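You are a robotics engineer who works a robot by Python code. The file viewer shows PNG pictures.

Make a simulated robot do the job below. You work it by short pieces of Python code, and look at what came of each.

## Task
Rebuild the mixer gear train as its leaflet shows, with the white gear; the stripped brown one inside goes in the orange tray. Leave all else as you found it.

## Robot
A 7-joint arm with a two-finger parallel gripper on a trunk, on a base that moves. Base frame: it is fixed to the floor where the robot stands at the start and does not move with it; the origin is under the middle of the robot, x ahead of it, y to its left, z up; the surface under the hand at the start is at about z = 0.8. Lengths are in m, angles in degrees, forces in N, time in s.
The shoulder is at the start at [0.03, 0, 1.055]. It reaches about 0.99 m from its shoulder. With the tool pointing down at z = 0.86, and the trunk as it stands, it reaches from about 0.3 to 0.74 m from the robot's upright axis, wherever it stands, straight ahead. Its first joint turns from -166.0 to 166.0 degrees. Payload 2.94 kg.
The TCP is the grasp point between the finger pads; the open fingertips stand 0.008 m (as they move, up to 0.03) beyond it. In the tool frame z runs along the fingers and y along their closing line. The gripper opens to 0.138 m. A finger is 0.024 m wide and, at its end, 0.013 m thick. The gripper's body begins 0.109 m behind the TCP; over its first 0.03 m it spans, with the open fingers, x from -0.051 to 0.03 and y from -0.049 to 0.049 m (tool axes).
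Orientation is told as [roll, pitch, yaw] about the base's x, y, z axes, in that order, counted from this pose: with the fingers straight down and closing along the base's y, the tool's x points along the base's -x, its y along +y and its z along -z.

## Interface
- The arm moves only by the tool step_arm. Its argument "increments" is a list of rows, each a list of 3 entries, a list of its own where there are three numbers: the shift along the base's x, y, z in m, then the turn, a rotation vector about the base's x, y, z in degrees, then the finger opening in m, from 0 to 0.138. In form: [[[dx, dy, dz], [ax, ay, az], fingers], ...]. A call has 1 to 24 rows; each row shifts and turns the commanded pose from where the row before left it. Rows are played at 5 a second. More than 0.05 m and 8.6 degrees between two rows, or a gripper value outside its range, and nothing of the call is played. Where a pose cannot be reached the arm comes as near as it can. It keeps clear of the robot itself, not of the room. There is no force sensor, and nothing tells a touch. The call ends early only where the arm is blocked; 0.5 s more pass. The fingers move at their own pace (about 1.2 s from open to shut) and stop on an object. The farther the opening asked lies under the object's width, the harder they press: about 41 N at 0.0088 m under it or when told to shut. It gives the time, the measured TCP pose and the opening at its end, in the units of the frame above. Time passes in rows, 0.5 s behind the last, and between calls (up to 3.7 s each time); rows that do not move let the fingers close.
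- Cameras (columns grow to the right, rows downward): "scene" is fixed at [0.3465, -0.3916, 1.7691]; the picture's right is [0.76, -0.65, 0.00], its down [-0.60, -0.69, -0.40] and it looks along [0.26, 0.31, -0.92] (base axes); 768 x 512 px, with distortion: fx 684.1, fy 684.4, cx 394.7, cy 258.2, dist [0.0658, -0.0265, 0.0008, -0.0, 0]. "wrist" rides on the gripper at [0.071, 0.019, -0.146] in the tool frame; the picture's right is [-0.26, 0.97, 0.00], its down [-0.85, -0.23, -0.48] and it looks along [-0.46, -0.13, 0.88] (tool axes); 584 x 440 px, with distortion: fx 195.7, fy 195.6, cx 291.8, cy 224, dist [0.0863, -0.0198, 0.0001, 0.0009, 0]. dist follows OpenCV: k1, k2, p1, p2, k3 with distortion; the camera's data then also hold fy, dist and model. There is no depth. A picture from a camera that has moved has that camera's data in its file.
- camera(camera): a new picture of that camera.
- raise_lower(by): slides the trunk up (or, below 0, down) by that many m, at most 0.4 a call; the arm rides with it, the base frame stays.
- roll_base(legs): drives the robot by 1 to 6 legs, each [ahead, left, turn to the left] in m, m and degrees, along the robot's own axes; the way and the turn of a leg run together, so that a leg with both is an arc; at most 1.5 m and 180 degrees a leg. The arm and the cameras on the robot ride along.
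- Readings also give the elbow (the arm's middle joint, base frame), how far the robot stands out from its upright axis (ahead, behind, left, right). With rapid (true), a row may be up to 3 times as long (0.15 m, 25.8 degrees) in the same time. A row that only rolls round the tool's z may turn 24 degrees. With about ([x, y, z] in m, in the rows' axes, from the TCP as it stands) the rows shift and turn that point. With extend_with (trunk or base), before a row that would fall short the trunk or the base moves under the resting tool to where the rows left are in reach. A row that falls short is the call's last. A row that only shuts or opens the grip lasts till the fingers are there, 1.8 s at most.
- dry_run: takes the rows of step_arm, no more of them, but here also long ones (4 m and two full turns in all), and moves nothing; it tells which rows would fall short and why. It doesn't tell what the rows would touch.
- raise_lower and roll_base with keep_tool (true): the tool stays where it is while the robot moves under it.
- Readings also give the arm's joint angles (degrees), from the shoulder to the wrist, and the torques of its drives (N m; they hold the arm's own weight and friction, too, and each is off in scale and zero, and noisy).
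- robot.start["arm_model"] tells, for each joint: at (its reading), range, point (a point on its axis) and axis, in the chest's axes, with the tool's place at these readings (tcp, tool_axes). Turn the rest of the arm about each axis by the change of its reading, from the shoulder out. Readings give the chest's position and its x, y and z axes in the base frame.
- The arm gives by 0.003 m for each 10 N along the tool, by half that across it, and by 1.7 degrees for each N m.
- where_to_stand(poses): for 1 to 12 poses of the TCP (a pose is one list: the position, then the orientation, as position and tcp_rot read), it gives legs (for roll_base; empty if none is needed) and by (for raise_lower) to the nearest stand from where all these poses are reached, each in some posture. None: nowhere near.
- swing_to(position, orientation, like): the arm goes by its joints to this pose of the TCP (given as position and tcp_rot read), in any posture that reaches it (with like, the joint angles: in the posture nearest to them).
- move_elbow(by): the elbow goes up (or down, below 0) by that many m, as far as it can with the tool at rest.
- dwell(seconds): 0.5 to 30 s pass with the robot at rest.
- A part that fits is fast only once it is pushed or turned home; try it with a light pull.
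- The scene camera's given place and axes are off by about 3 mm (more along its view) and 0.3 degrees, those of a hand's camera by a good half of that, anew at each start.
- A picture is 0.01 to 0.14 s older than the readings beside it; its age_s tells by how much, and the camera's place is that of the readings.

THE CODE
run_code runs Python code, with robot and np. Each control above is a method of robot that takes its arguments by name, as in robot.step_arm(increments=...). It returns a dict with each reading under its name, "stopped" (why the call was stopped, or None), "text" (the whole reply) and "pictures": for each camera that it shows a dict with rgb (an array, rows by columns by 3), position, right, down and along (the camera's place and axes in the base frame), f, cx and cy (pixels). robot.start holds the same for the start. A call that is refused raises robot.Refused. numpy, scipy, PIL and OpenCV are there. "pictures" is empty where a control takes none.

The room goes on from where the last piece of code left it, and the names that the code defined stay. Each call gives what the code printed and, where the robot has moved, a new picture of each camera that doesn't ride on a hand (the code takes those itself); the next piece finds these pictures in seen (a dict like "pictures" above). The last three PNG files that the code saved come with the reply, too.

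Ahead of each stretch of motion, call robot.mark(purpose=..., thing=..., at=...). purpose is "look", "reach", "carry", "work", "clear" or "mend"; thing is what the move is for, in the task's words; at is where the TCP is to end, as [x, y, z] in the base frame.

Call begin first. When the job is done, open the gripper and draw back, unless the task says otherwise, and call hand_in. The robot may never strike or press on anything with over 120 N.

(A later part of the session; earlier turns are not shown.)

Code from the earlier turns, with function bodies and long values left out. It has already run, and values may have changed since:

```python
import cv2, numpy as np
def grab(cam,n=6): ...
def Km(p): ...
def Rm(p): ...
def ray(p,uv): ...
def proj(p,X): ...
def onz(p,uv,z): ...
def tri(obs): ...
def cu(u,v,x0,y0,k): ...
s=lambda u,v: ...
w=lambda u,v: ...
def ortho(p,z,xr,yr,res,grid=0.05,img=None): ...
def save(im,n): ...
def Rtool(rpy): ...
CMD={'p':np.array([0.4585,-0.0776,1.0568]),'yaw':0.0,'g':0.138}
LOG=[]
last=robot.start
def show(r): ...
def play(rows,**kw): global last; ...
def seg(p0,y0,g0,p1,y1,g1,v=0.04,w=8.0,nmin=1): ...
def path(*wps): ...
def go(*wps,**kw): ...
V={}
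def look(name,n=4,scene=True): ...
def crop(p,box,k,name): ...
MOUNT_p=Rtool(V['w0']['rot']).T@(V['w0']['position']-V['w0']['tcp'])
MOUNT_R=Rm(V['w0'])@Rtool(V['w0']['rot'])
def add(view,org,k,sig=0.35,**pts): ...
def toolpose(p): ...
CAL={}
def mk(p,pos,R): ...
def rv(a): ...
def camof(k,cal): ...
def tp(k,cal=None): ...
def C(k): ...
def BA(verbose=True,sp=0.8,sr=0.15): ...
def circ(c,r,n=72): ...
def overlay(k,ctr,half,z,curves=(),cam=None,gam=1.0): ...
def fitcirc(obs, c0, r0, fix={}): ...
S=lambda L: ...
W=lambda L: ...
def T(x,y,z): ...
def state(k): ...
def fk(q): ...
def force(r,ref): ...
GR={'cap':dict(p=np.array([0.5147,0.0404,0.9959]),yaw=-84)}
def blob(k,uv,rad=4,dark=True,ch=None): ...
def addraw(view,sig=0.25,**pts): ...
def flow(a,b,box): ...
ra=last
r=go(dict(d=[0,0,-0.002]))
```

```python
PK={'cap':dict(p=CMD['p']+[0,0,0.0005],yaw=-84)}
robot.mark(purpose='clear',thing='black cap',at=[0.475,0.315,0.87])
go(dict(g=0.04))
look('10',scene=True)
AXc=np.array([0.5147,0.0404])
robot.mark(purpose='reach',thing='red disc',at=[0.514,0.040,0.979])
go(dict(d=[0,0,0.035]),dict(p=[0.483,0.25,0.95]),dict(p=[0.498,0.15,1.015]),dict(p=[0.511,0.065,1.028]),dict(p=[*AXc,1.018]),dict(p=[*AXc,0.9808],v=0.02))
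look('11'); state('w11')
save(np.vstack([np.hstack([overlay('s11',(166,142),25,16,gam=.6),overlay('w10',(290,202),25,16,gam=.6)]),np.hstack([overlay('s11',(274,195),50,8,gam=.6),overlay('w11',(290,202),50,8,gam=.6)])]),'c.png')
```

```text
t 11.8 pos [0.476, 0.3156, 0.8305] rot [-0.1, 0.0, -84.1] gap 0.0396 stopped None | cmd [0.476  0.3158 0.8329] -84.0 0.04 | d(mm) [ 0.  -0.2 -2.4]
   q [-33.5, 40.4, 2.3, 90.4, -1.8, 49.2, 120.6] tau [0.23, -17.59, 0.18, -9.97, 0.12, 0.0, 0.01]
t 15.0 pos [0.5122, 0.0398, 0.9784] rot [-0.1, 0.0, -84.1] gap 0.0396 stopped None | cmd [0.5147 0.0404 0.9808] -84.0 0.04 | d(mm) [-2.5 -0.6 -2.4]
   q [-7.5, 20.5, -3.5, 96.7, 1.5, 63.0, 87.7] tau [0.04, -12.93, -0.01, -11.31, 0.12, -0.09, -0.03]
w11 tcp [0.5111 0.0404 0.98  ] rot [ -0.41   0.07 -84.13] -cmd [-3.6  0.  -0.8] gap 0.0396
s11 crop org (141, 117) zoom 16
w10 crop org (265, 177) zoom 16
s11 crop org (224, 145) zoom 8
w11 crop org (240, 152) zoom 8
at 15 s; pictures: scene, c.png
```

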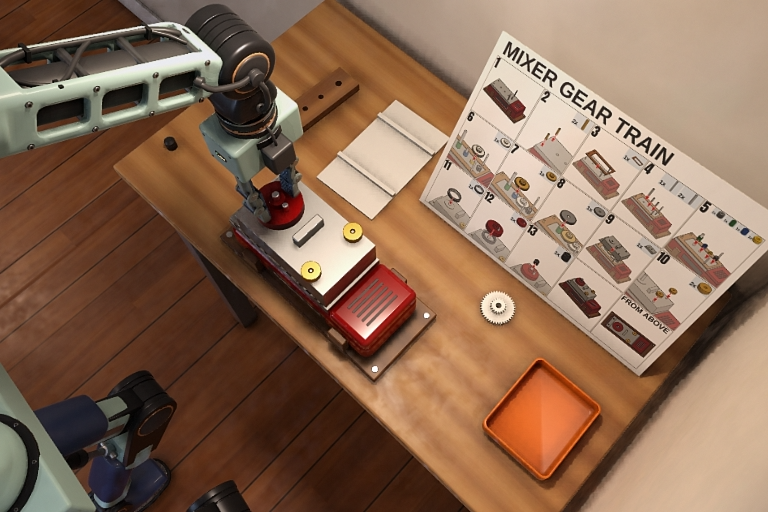

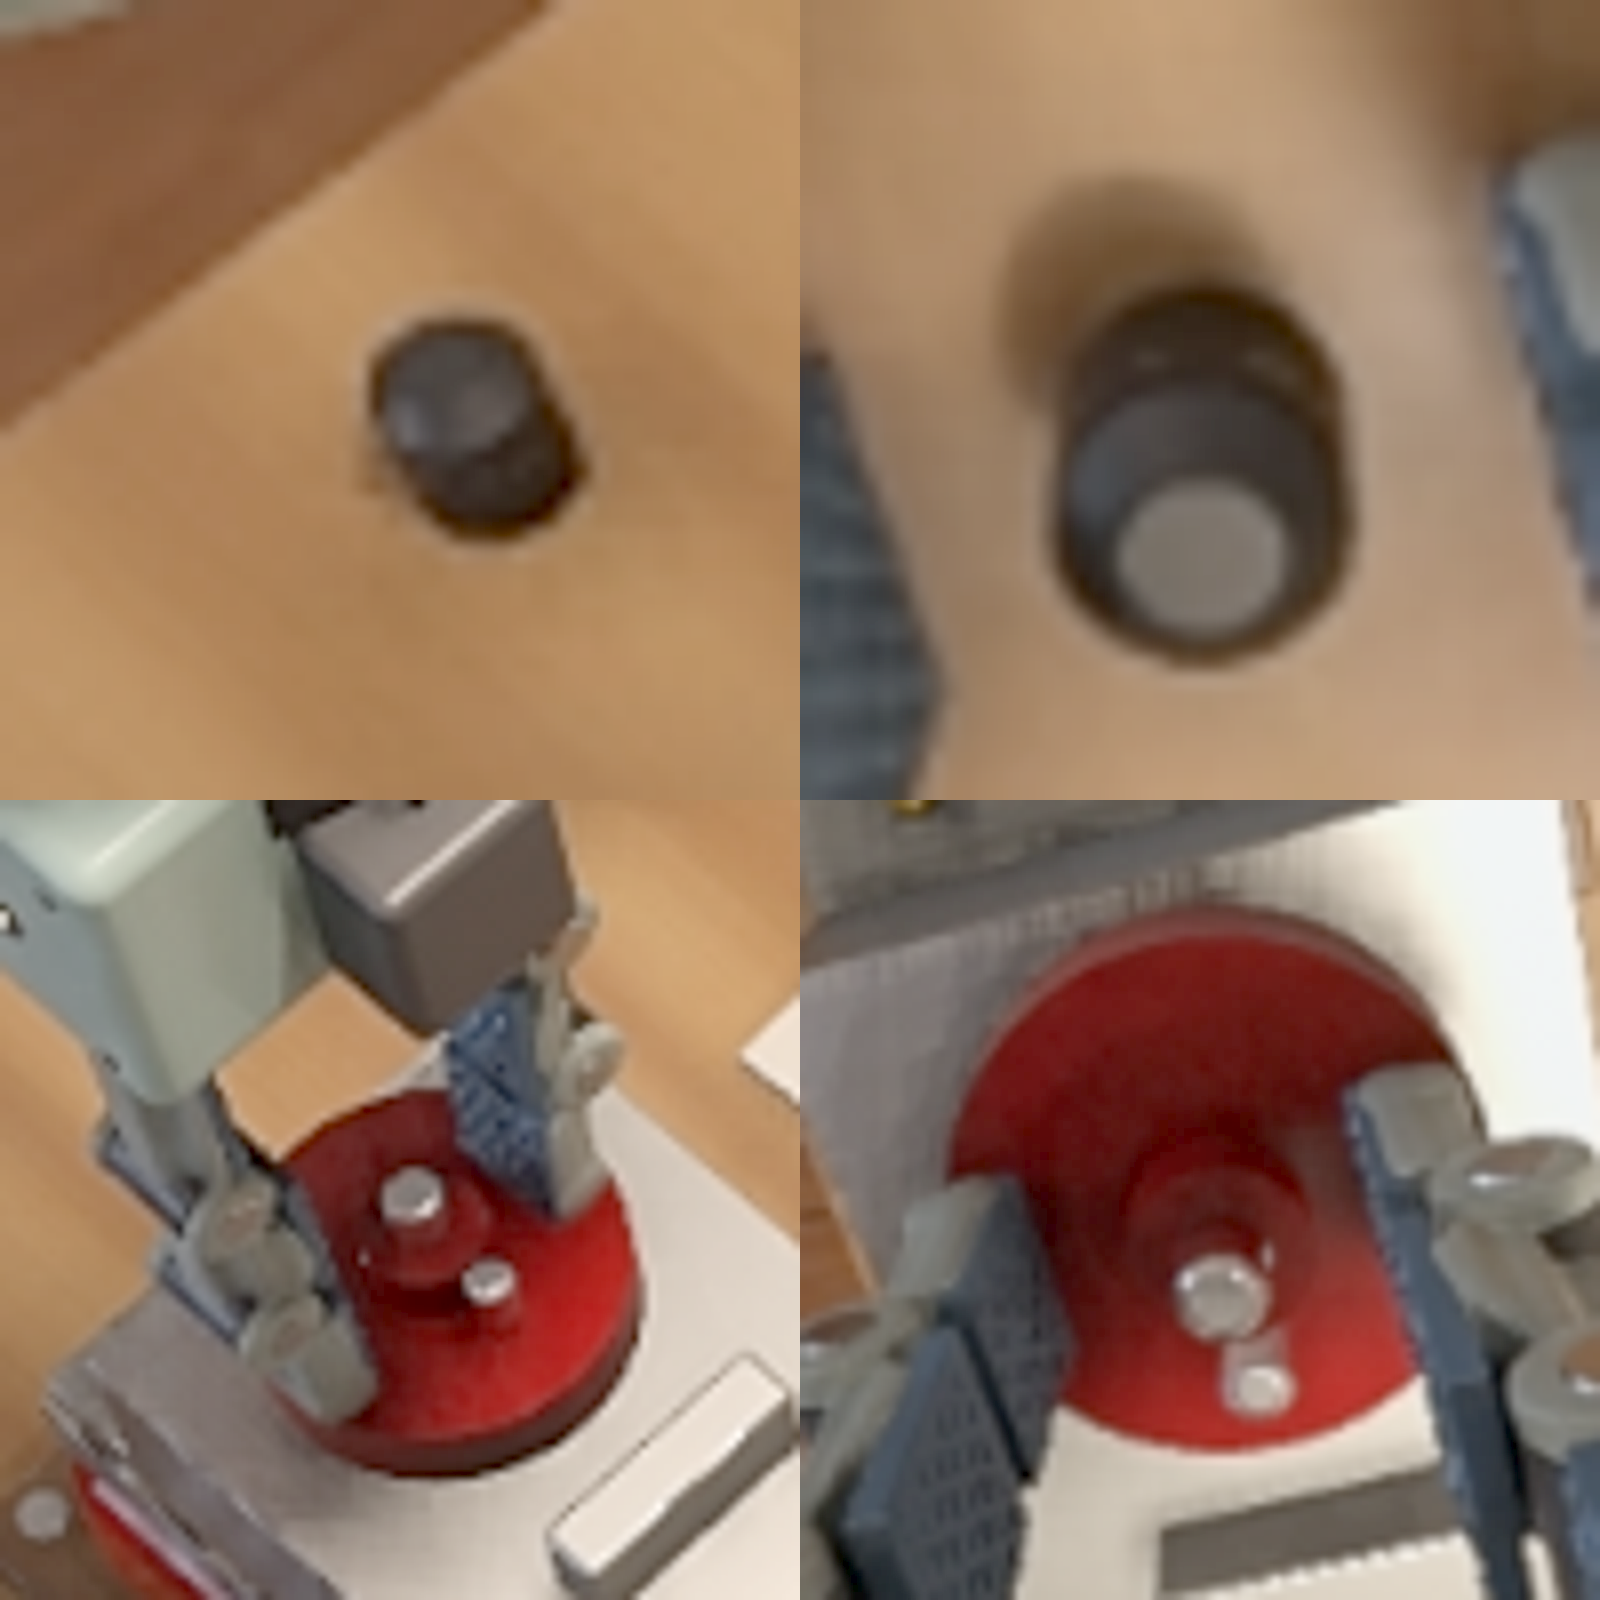

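```python
def toolcam(k):
    # wrist camera of view k expressed in the tool frame
    return mk(V[k],MOUNT_p+CAL['m'][:3]/1000,MOUNT_R@rv(CAL['m'][3:]).T)
sh_w=cu(1222-800,1296-800,240,152,8); sh_s=cu(412,1194-800,224,145,8)
print(tri([(C('w11'),sh_w),(C('s11'),sh_s)]))
for z in (0.972,0.974,0.976): print(z,onz(C('s11'),sh_s,z),onz(toolcam('w11'),sh_w,0.979-z))
for k in ['2','3','5']: print(k,fk(V['w'+k]['q'])[0],V['w'+k]['cmd']['p'])
for k in ['11']: print(k,fk(V['w'+k]['q'])[0],V['w'+k]['cmd']['p'])
print([ (l[1]['chest position'],l[1]['robot x, y, heading'],l[1]['trunk travel left (down, up)']) for l in LOG])
```

```text
(array([0.5133, 0.0406, 0.9704]), [array([0.09, 0.01]), array([-0.12,  0.06])])
0.972 [0.5132 0.0396 0.972 ] [0.0011 0.0025 0.007 ]
0.974 [0.5127 0.0385 0.974 ] [0.002  0.0028 0.005 ]
0.976 [0.5123 0.0375 0.976 ] [0.0029 0.003  0.003 ]
2 [ 0.5135  0.0391 -0.0613] [0.5147 0.0404 0.9959]
3 [ 0.5145  0.04   -0.0604] [0.5147 0.0404 0.9959]
5 [ 0.5139  0.0401 -0.055 ] [0.5147 0.0404 1.0014]
11 [ 0.5124  0.0404 -0.0761] [0.5147 0.0404 0.9808]
[([0.0001, 0.0006, 1.0538], [-0.0017, 0.0025, 0.2], [-0.275, 0.179]), ([0.0002, 0.0007, 1.0538], [-0.0017, 0.0025, 0.2], [-0.275, 0.179]), ([0.0003, 0.0007, 1.0538], [-0.0017, 0.0025, 0.2], [-0.275, 0.179]), ([0.0008, -0.0007, 1.0547], [-0.0017, 0.0025, 0.2], [-0.275, 0.179]), ([0.0005, -0.0012, 1.0552], [-0.0017, 0.0025, 0.2], [-0.275, 0.179]), ([0.0004, -0.0014, 1.0552], [-0.0017, 0.0025, 0.2], [-0.275, 0.179]), ([0.0006, -0.0011, 1.0552], [-0.0017, 0.0025, 0.2], [-0.275, 0.179]), ([0.0005, -0.0011, 1.0552], [-0.0017, 0.0025, 0.2], [-0.275, 0.179]), ([0.0003, -0.0013, 1.0552], [-0.0017, 0.0025, 0.2], [-0.275, 0.179]), ([0.0005, -0.0012, 1.0552], [-0.0017, 0.0025, 0.2], [-0.275, 0.179]), ([0.0004, -0.0012, 1.0556],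 [-0.0017, 0.0025, 0.2], [-0.275, 0.179])]
at 15 s; pictures: none, as the robot has not moved
```

```python
def pose_fk(r): return fk(r['joint angles'])[0]+[0.0004,0,1.0552]
r0=go(dict(d=[0.0015,0,0],g=0.03),dict(g=0.0)); look('12'); print(pose_fk(r0))
GR['disc']=dict(p=CMD['p'].copy(),yaw=-84)
robot.mark(purpose='carry',thing='red disc',at=[0.525,0.27,0.85])
r=go(dict(d=[0,0,0.005])); force(r,r0); print(pose_fk(r)); look('13')
save(np.vstack([np.hstack([overlay('s'+k,(274,195),50,8,gam=.6),overlay('w'+k,(290,202),50,8,gam=.6)]) for k in ['12','13']]),'a.png')
```

```text
t 15.9 pos [0.5158, 0.0425, 0.9791] rot [-0.1, 0.0, -84.1] gap 0.0207 stopped None | cmd [0.5162 0.0404 0.9808] -84.0 0.0 | d(mm) [-0.4  2.1 -1.7]
   q [-7.5, 20.8, -3.5, 96.1, 1.5, 63.2, 87.7] tau [0.57, -13.41, 0.01, -10.24, -0.12, 0.04, 0.0]
[0.5157 0.0406 0.98  ]
t 16.4 pos [0.5151, 0.0396, 0.9841] rot [-0.1, 0.1, -84.1] gap 0.0207 stopped None | cmd [0.5162 0.0404 0.9858] -84.0 0.0 | d(mm) [-1.1 -0.8 -1.7]
   q [-7.4, 20.5, -3.5, 95.8, 1.6, 63.8, 87.5] tau [1.11, -13.61, -1.17, -12.24, -0.4, 0.07, -0.05]
   force by hand on thing ~ [ 2.9 -1.5  0.9] tau7 -0.05
[0.5153 0.0403 0.9842]
s12 crop org (224, 145) zoom 8
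w12 crop org (240, 152) zoom 8
s13 crop org (224, 145) zoom 8
w13 crop org (240, 152) zoom 8
at 16 s; pictures: scene, a.png
```

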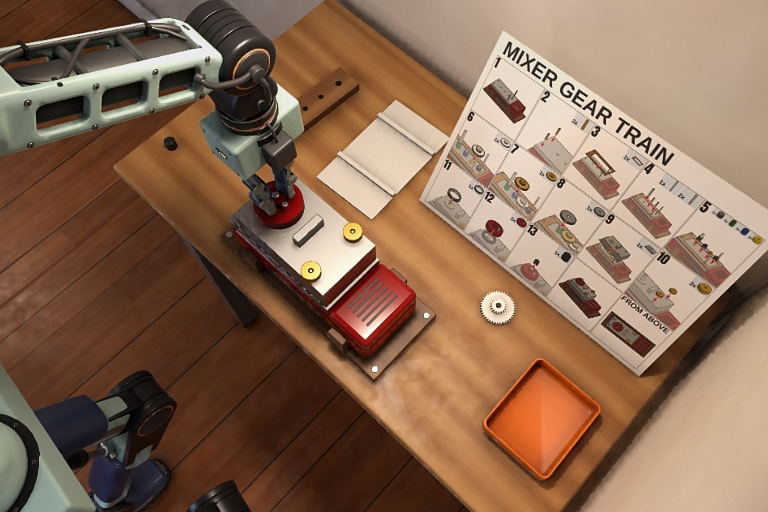

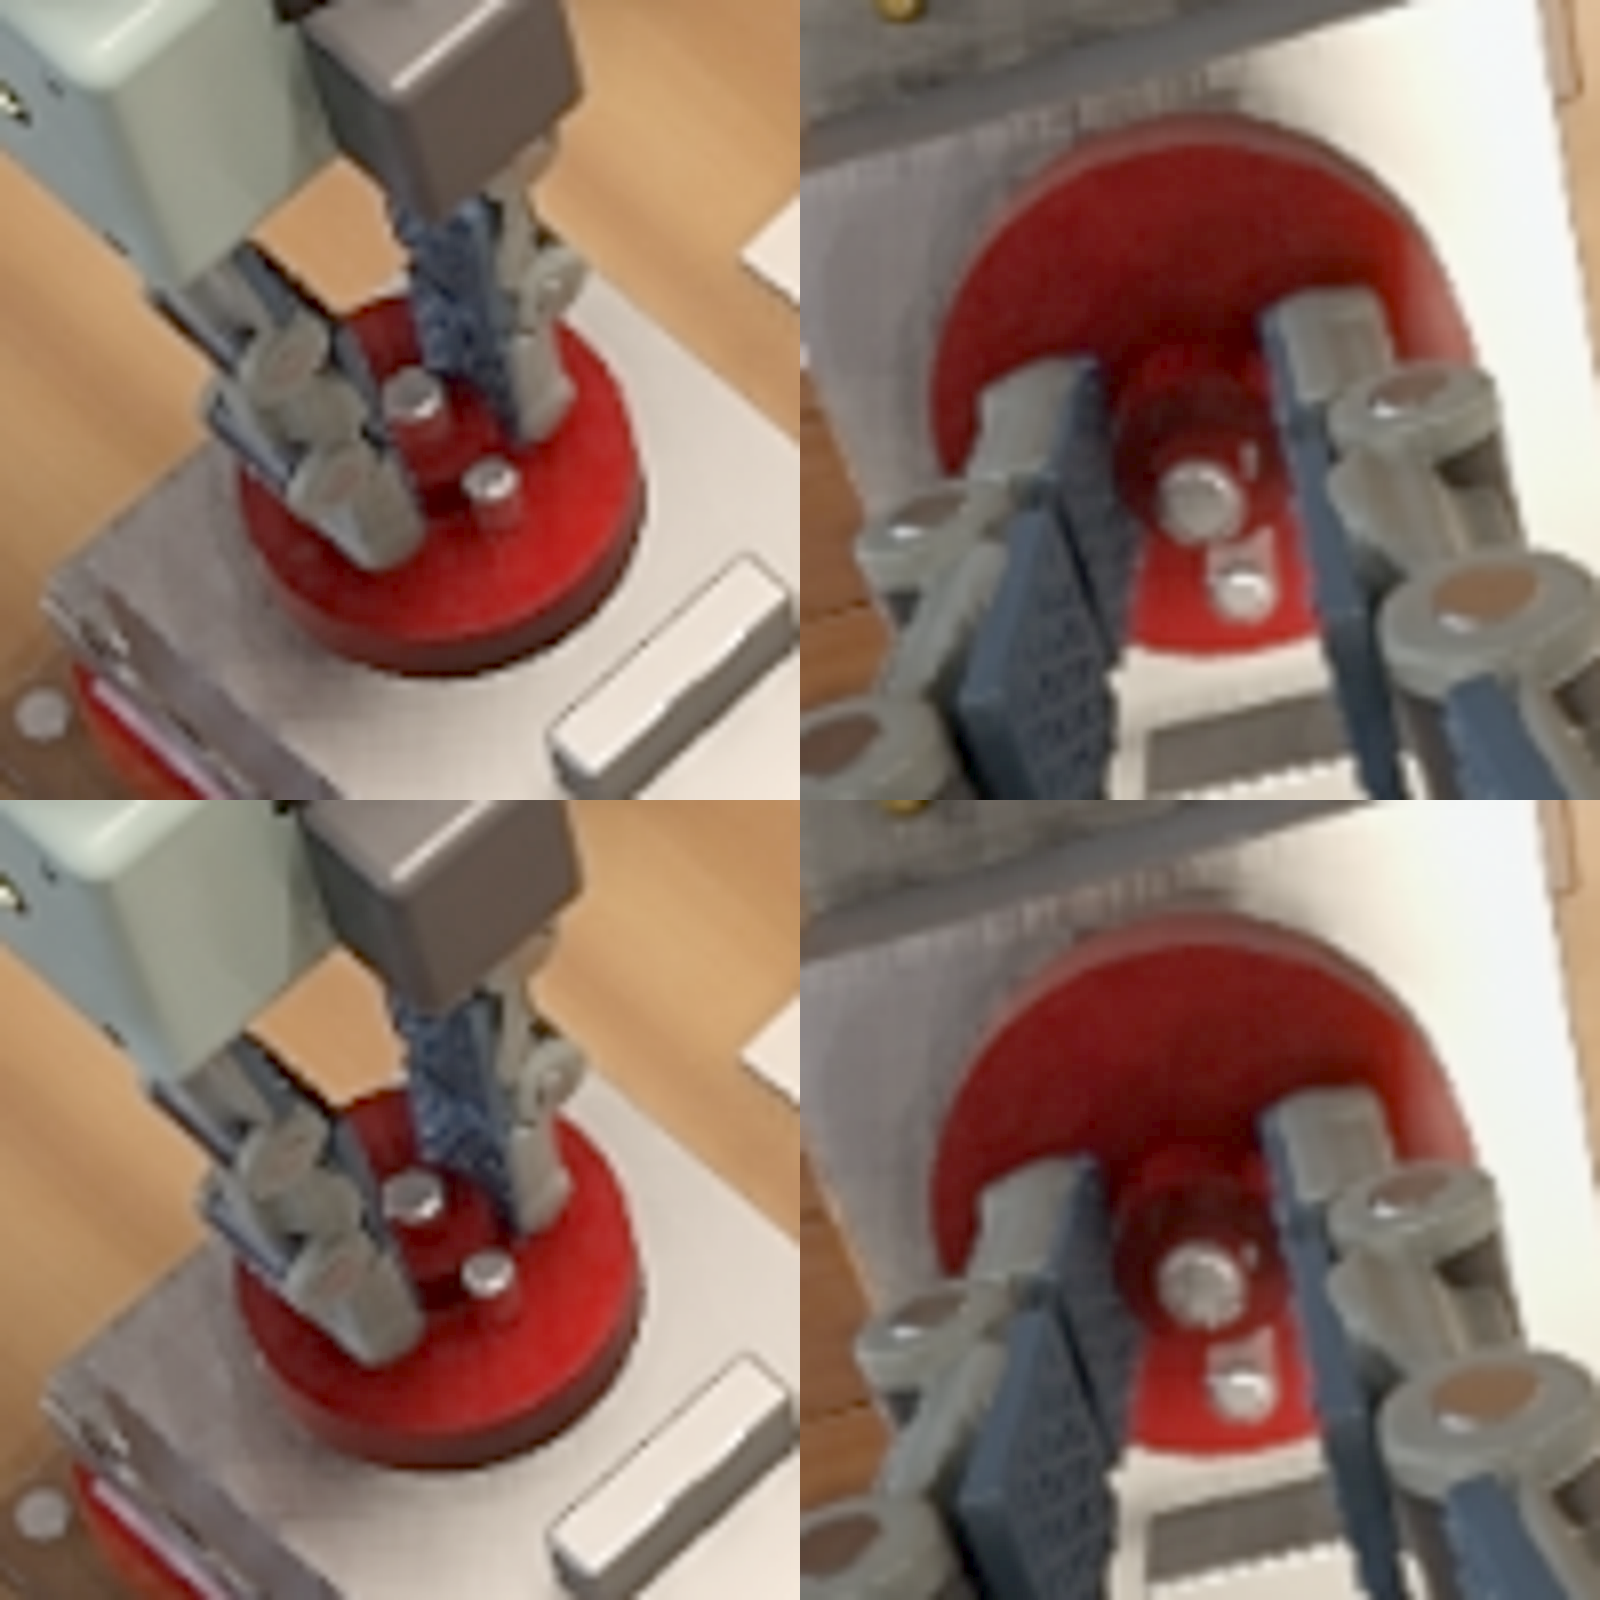

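```python
r=go(dict(d=[-0.0005,0,0.017],v=0.01)); force(r,r0); look('14')
r=go(dict(d=[0,0,0.03],v=0.015)); force(r,r0); look('15')
save(np.vstack([np.hstack([overlay('s'+k,(274,195),50,8,gam=.6),overlay('w'+k,(290,202),50,8,gam=.6)]) for k in ['14','15']]),'a.png')
```

```text
t 17.3 pos [0.5143, 0.0405, 1.0028] rot [-0.1, 0.0, -84.1] gap 0.0207 stopped None | cmd [0.5157 0.0404 1.0028] -84.0 0.0 | d(mm) [-1.4  0.1  0. ]
   q [-7.6, 19.5, -3.6, 94.0, 1.4, 66.6, 87.7] tau [0.42, -13.55, -0.51, -12.69, -0.07, 0.05, -0.04]
   force by hand on thing ~ [3.6 0.  1. ] tau7 -0.04
t 18.0 pos [0.5157, 0.0407, 1.0323] rot [-0.1, 0.0, -84.1] gap 0.0207 stopped None | cmd [0.5157 0.0404 1.0328] -84.0 0.0 | d(mm) [ 0.   0.3 -0.5]
   q [-7.6, 18.4, -3.7, 90.8, 1.3, 71.0, 87.7] tau [0.42, -12.91, 0.27, -12.4, 0.1, 0.01, -0.1]
   force by hand on thing ~ [ 3.8  0.8 -0. ] tau7 -0.1
s14 crop org (224, 145) zoom 8
w14 crop org (240, 152) zoom 8
s15 crop org (224, 145) zoom 8
w15 crop org (240, 152) zoom 8
at 18 s; pictures: scene, a.png
```

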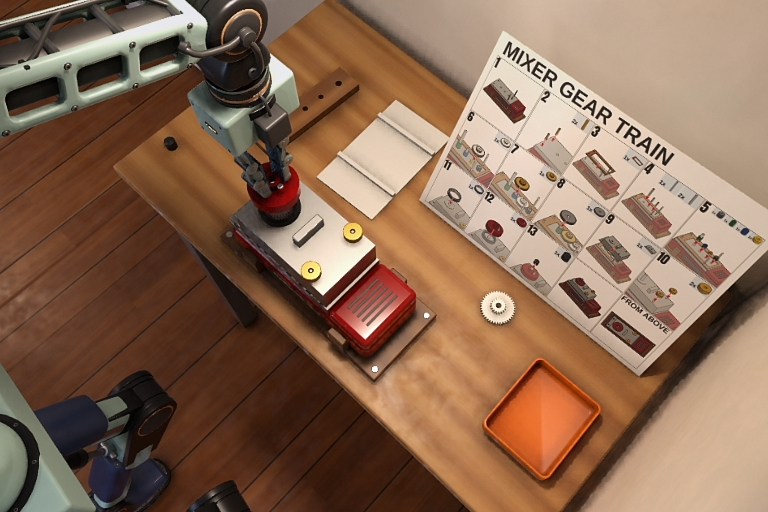

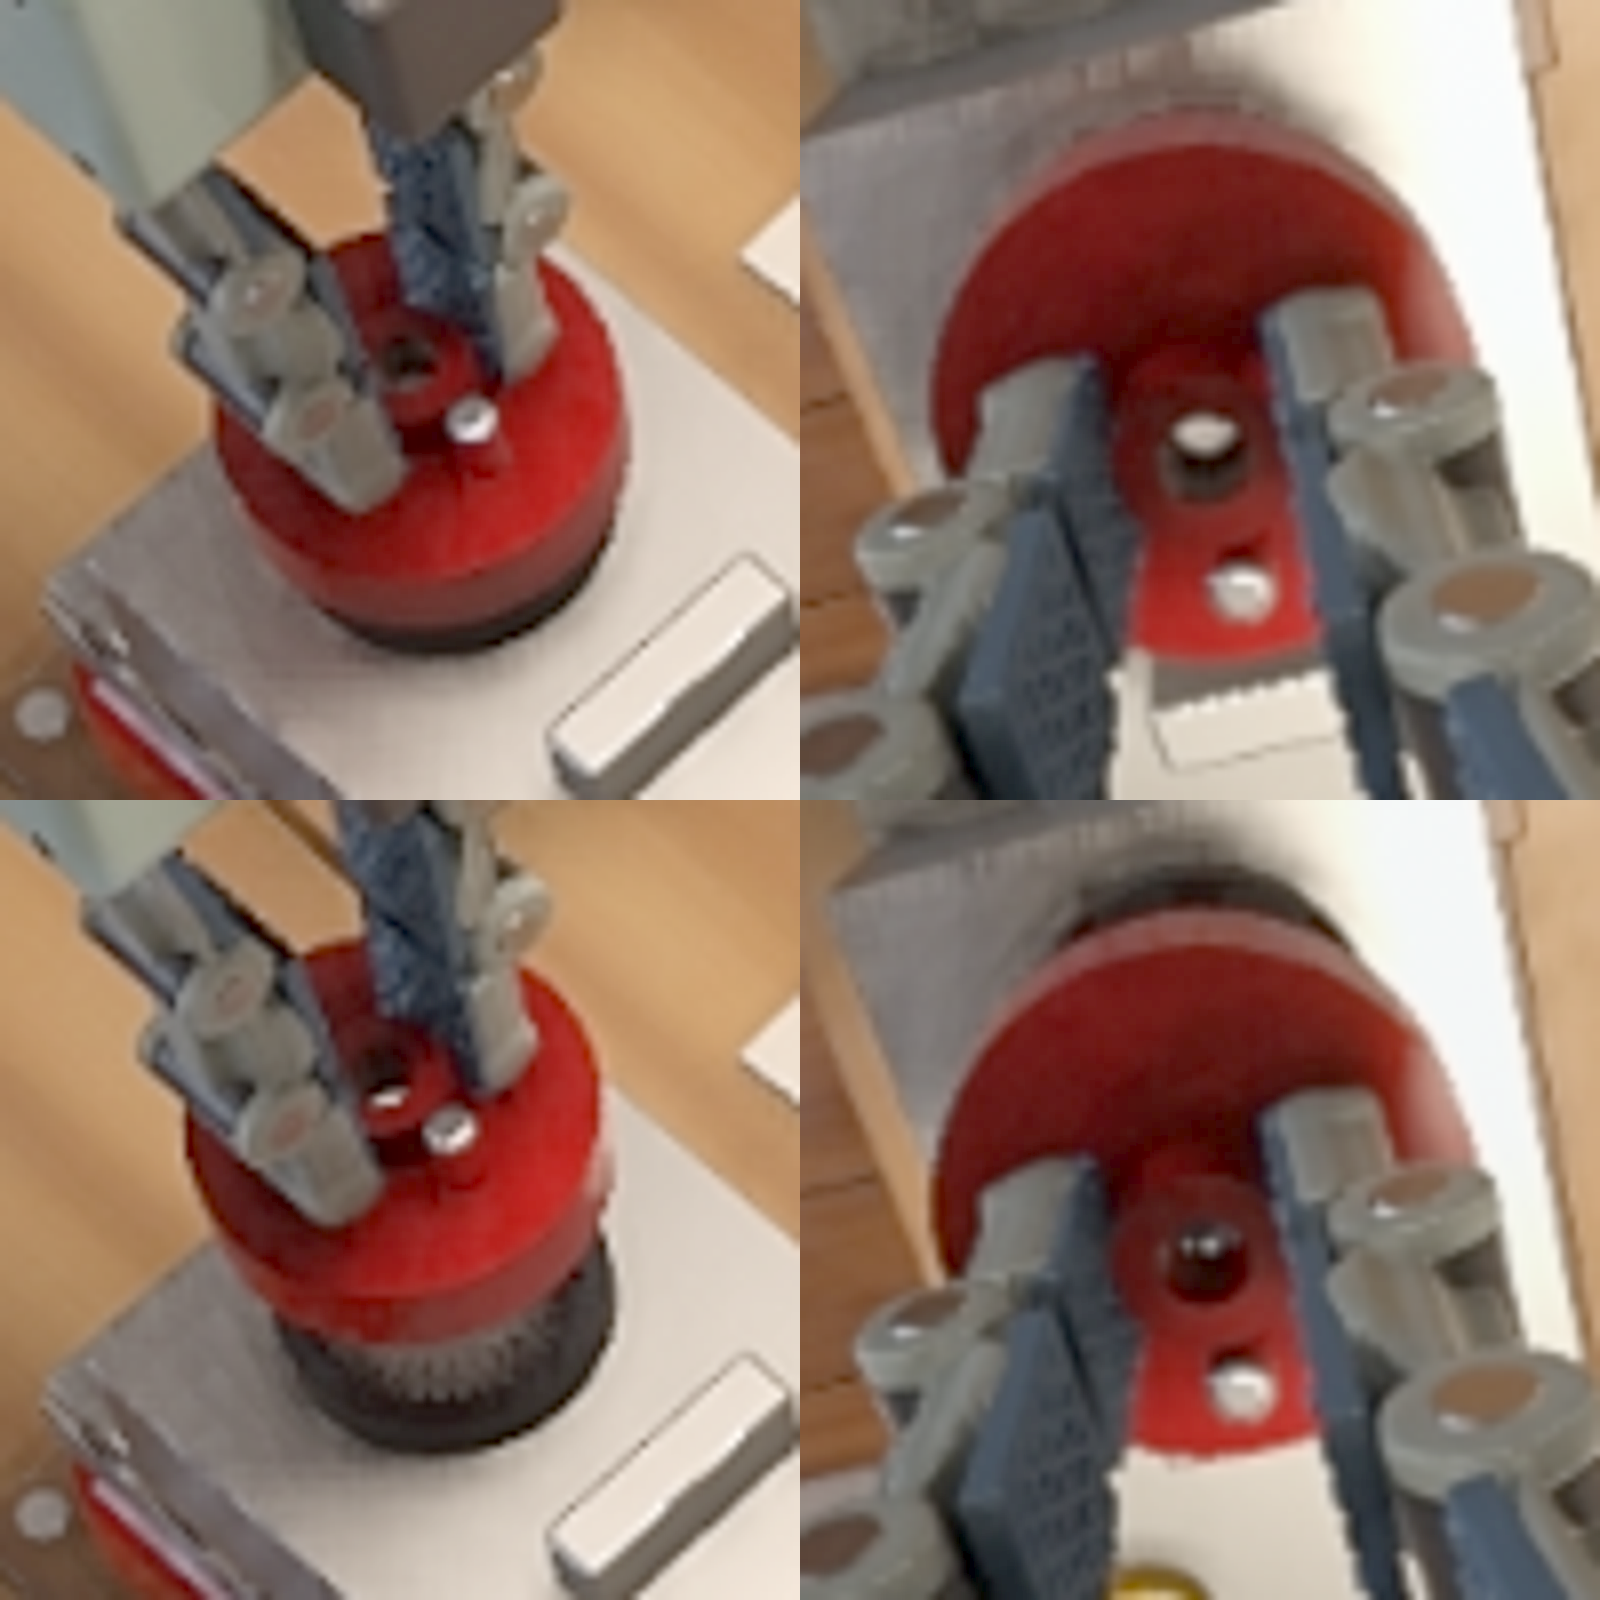

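```python
robot.mark(purpose='carry',thing='red disc',at=[0.535,0.275,0.847])
ra=go(dict(p=[0.518,0.08,1.037]),dict(p=[0.526,0.17,1.015]),dict(p=[0.534,0.255,0.93]),dict(p=[0.535,0.275,0.88]),dict(p=[0.535,0.275,0.856],v=0.012))
look('16'); state('w16')
save(np.hstack([overlay('s16',tp('w16')[0]-[0,0,.03],50,8,gam=.6),overlay('w16',(290,202),50,8,gam=.6)]),'c.png')
save(overlay('s16',(279,205),35,20,gam=.6),'b.png')
```

```text
t 20.8 pos [0.535, 0.2769, 0.8545] rot [-0.1, 0.0, -84.1] gap 0.0207 stopped None | cmd [0.535 0.275 0.856] -84.0 0.0 | d(mm) [-0.   1.9 -1.5]
   q [-27.3, 42.4, 2.1, 82.3, -1.5, 55.4, 113.8] tau [0.3, -18.19, 0.18, -11.04, 0.15, 0.0, -0.05]
w16 tcp [0.5331 0.2767 0.8558] rot [ -0.39   0.03 -84.16] -cmd [-1.9  1.7 -0.2] gap 0.0207
s16 crop org (160, 82) zoom 8
w16 crop org (240, 152) zoom 8
s16 crop org (244, 170) zoom 20
at 21 s; pictures: scene, c.png, b.png
```

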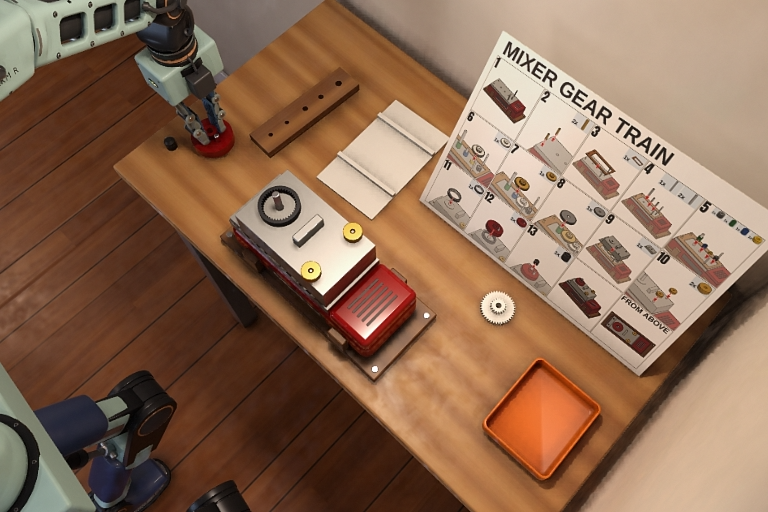

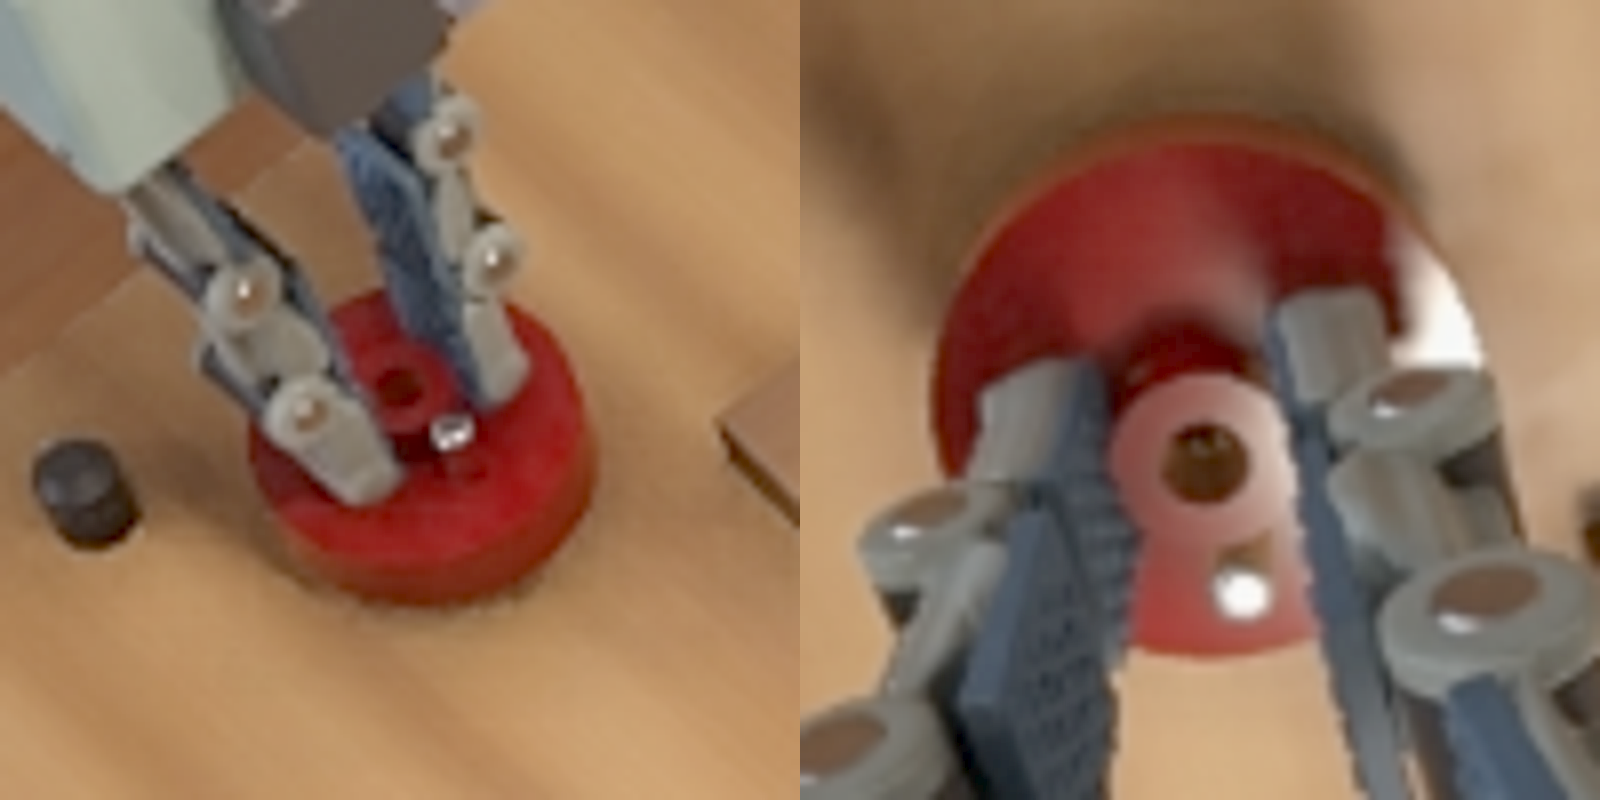

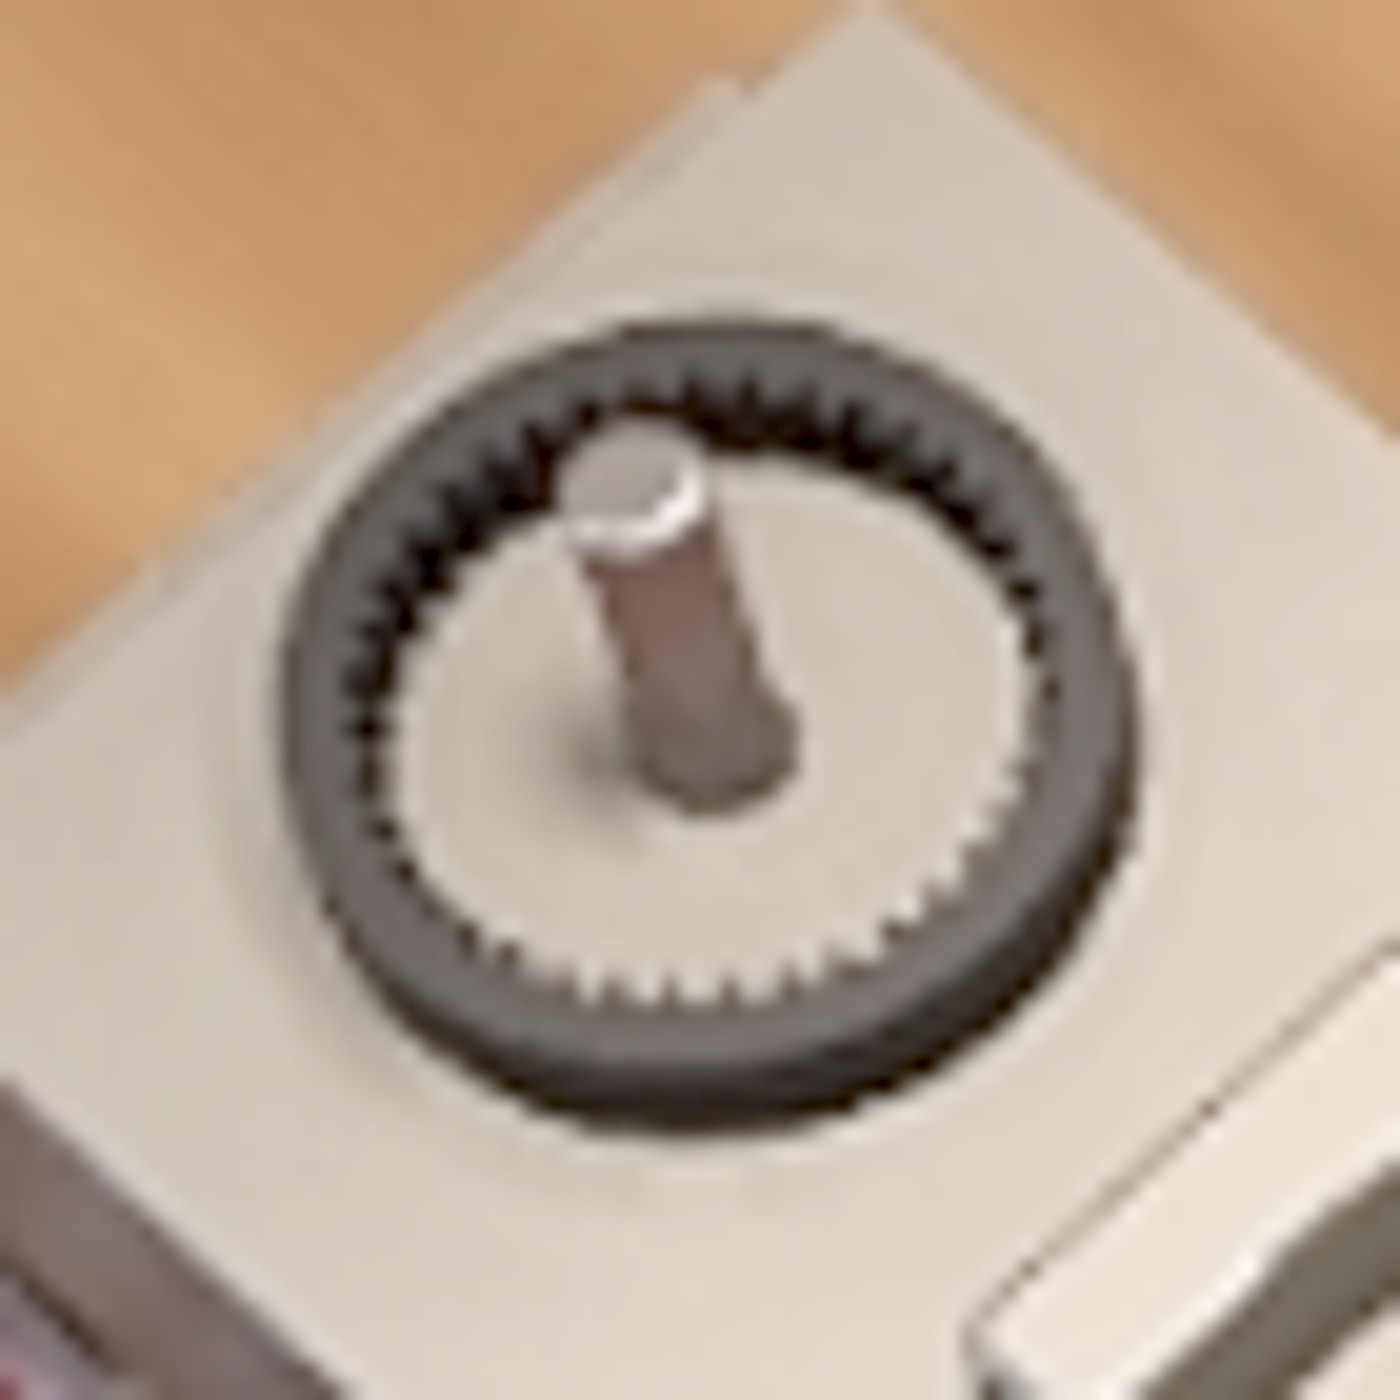

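```python
def touch(z,thr=1.8,step=0.0015,nmax=3,v=0.004):
    ra=last; r=go(dict(p=[CMD['p'][0],CMD['p'][1],z],v=v)); F=force(r,ra)
    for i in range(nmax):
        if F[2]<-thr: break
        r=go(dict(d=[0,0,-step])); F=force(r,ra)
    return F
touch(0.8472,nmax=2); look('17')
S=lambda L:[cu(u,v,244,170,20) for u,v in L]
print('ring top',fitcirc([(C('s16'),S([(720,315),(500,375),(340,530),(280,720),(1000,420),(1105,620),(860,338)]))],[.514,.040,.939],.028,{2:0.939}))
print('ring bot',fitcirc([(C('s16'),S([(700,1140),(520,1100),(900,1090),(1070,940),(1140,760),(400,1020)]))],[.514,.040,.929],.028,{2:0.929}))
print('shaft base',onz(C('s16'),S([(712,740)])[0],0.931),'top',onz(C('s16'),S([(632,485)])[0],0.970))
save(np.hstack([overlay('s17',tp('w17')[0]-[0,0,.03],50,8,gam=.6),overlay('w17',(290,202),50,8,gam=.6)]),'c.png')
```

```text
t 21.6 pos [0.5327, 0.2756, 0.8474] rot [-0.1, 0.0, -84.1] gap 0.0207 stopped None | cmd [0.535  0.275  0.8472] -84.0 0.0 | d(mm) [-2.3  0.6  0.2]
   q [-27.3, 42.9, 2.0, 82.7, -1.5, 54.5, 113.8] tau [-0.11, -17.09, 0.36, -11.45, 0.13, 0.01, -0.1]
   force by hand on thing ~ [ 1.2  1.2 -2.2] tau7 -0.05
ring top (array([0.5146, 0.0427, 0.939 , 0.0281]), np.float64(0.2263751781231796))
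ring bot (array([0.5138, 0.0415, 0.929 , 0.0287]), np.float64(0.21136751391270892))
shaft base [0.514  0.0423 0.931 ] top [0.5137 0.0407 0.97  ]
s17 crop org (162, 85) zoom 8
w17 crop org (240, 152) zoom 8
at 22 s; pictures: scene, c.png
```

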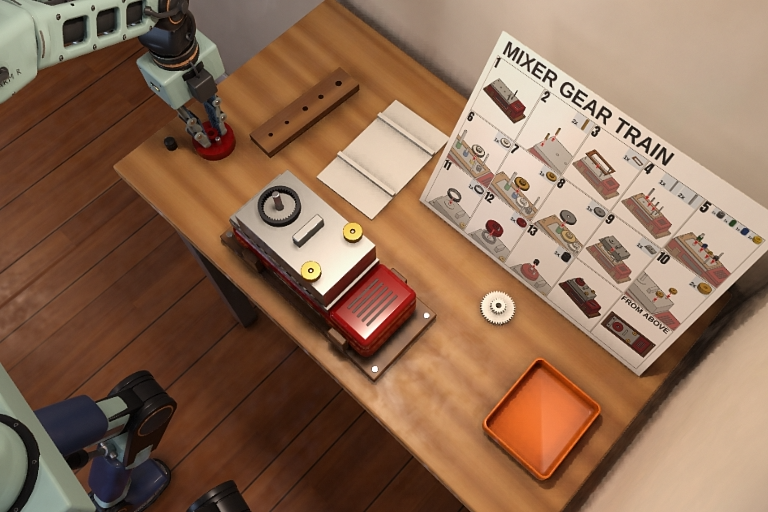

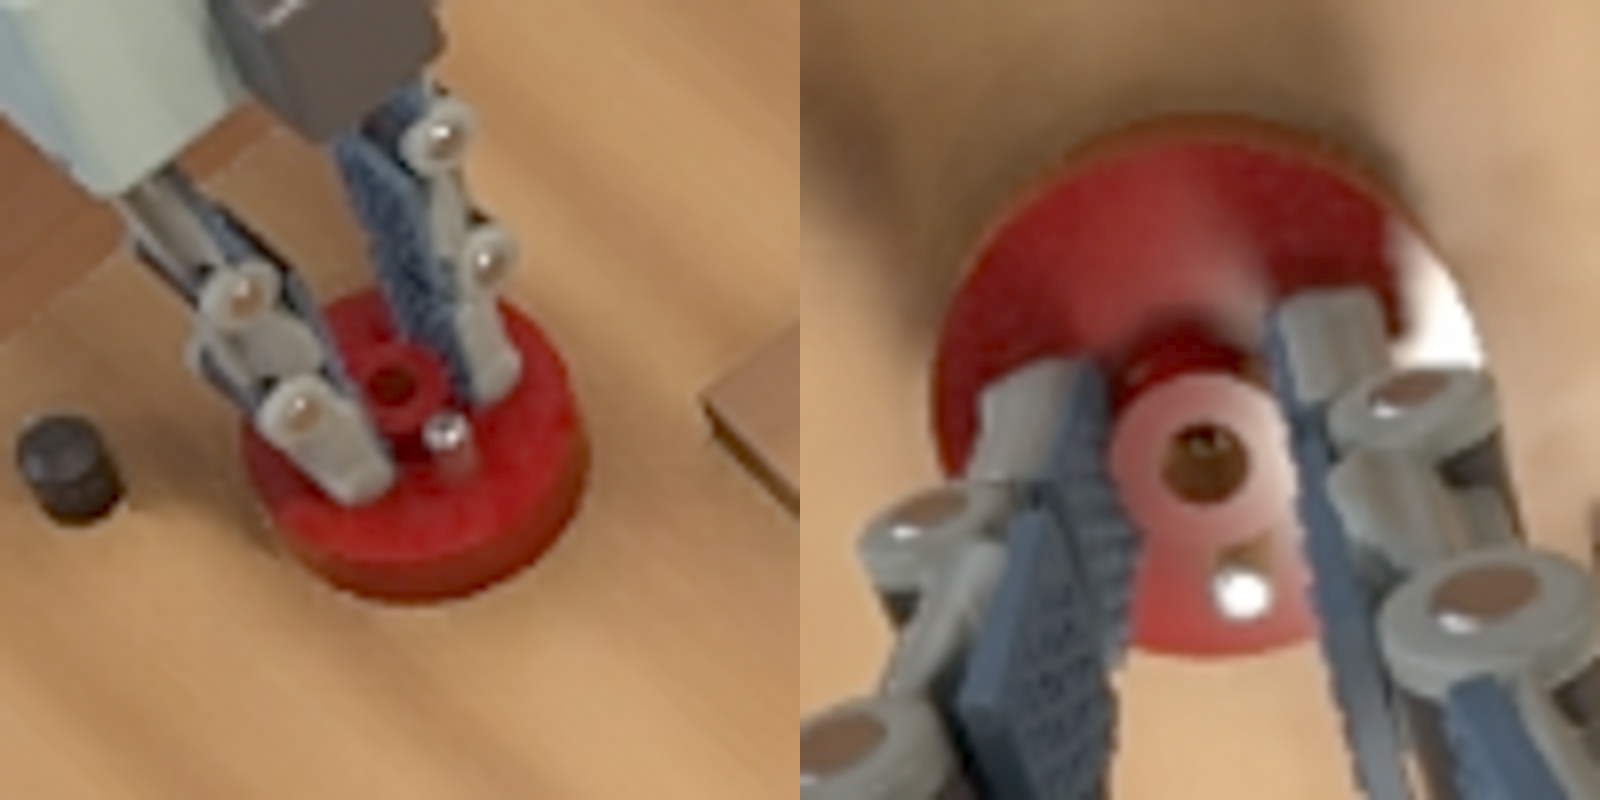

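```python
PK['disc']=dict(p=CMD['p']+[0,0,0.0005],yaw=-84)
robot.mark(purpose='clear',thing='red disc',at=[0.535,0.275,0.88])
go(dict(g=0.04)); look('18')
robot.mark(purpose='reach',thing='ring gear',at=[0.514,0.0405,0.9615])
go(dict(d=[0,0,0.035]),dict(p=[0.532,0.23,0.95],g=0.076),dict(p=[0.523,0.14,1.005]),dict(p=[0.517,0.06,1.015]),dict(p=[0.5157,0.0406,1.0]),dict(p=[0.5157,0.0406,0.963],v=0.02))
look('19'); state('w19'); print(pose_fk(last))
x,y=0.5138,0.0406
cv=[circ([x,y,0.942],0.028),circ([x,y,0.970],0.004,24)]
save(np.vstack([np.hstack([overlay('s19',(212,135),50,8,gam=.6),overlay('w18',(290,202),50,8,gam=.6)]),np.hstack([overlay('s19',(274,195),50,8,cv,gam=.6),overlay('w19',(290,202),50,8,cv,gam=.6)])]),'c.png')
```

```text
t 22.1 pos [0.5318, 0.2751, 0.8467] rot [-0.1, 0.0, -84.1] gap 0.0402 stopped None | cmd [0.535  0.275  0.8472] -84.0 0.04 | d(mm) [-3.2  0.1 -0.5]
   q [-27.3, 43.0, 2.0, 82.8, -1.5, 54.4, 113.8] tau [0.12, -17.94, 0.52, -10.23, 0.08, 0.0, -0.04]
t 25.2 pos [0.5164, 0.0382, 0.9621] rot [-0.1, 0.0, -84.1] gap 0.0765 stopped None | cmd [0.5157 0.0406 0.963 ] -84.0 0.076 | d(mm) [ 0.7 -2.4 -0.9]
   q [-7.5, 22.0, -3.8, 97.6, 1.7, 60.6, 87.3] tau [0.1, -12.98, -0.17, -11.2, 0.05, -0.1, -0.02]
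w19 tcp [0.5144 0.0381 0.9612] rot [ -0.39   0.1  -84.11] -cmd [-1.3 -2.5 -1.8] gap 0.0765
[0.5158 0.0385 0.9613]
s19 crop org (162, 85) zoom 8
w18 crop org (240, 152) zoom 8
s19 crop org (224, 145) zoom 8
w19 crop org (240, 152) zoom 8
at 25 s; pictures: scene, c.png
```

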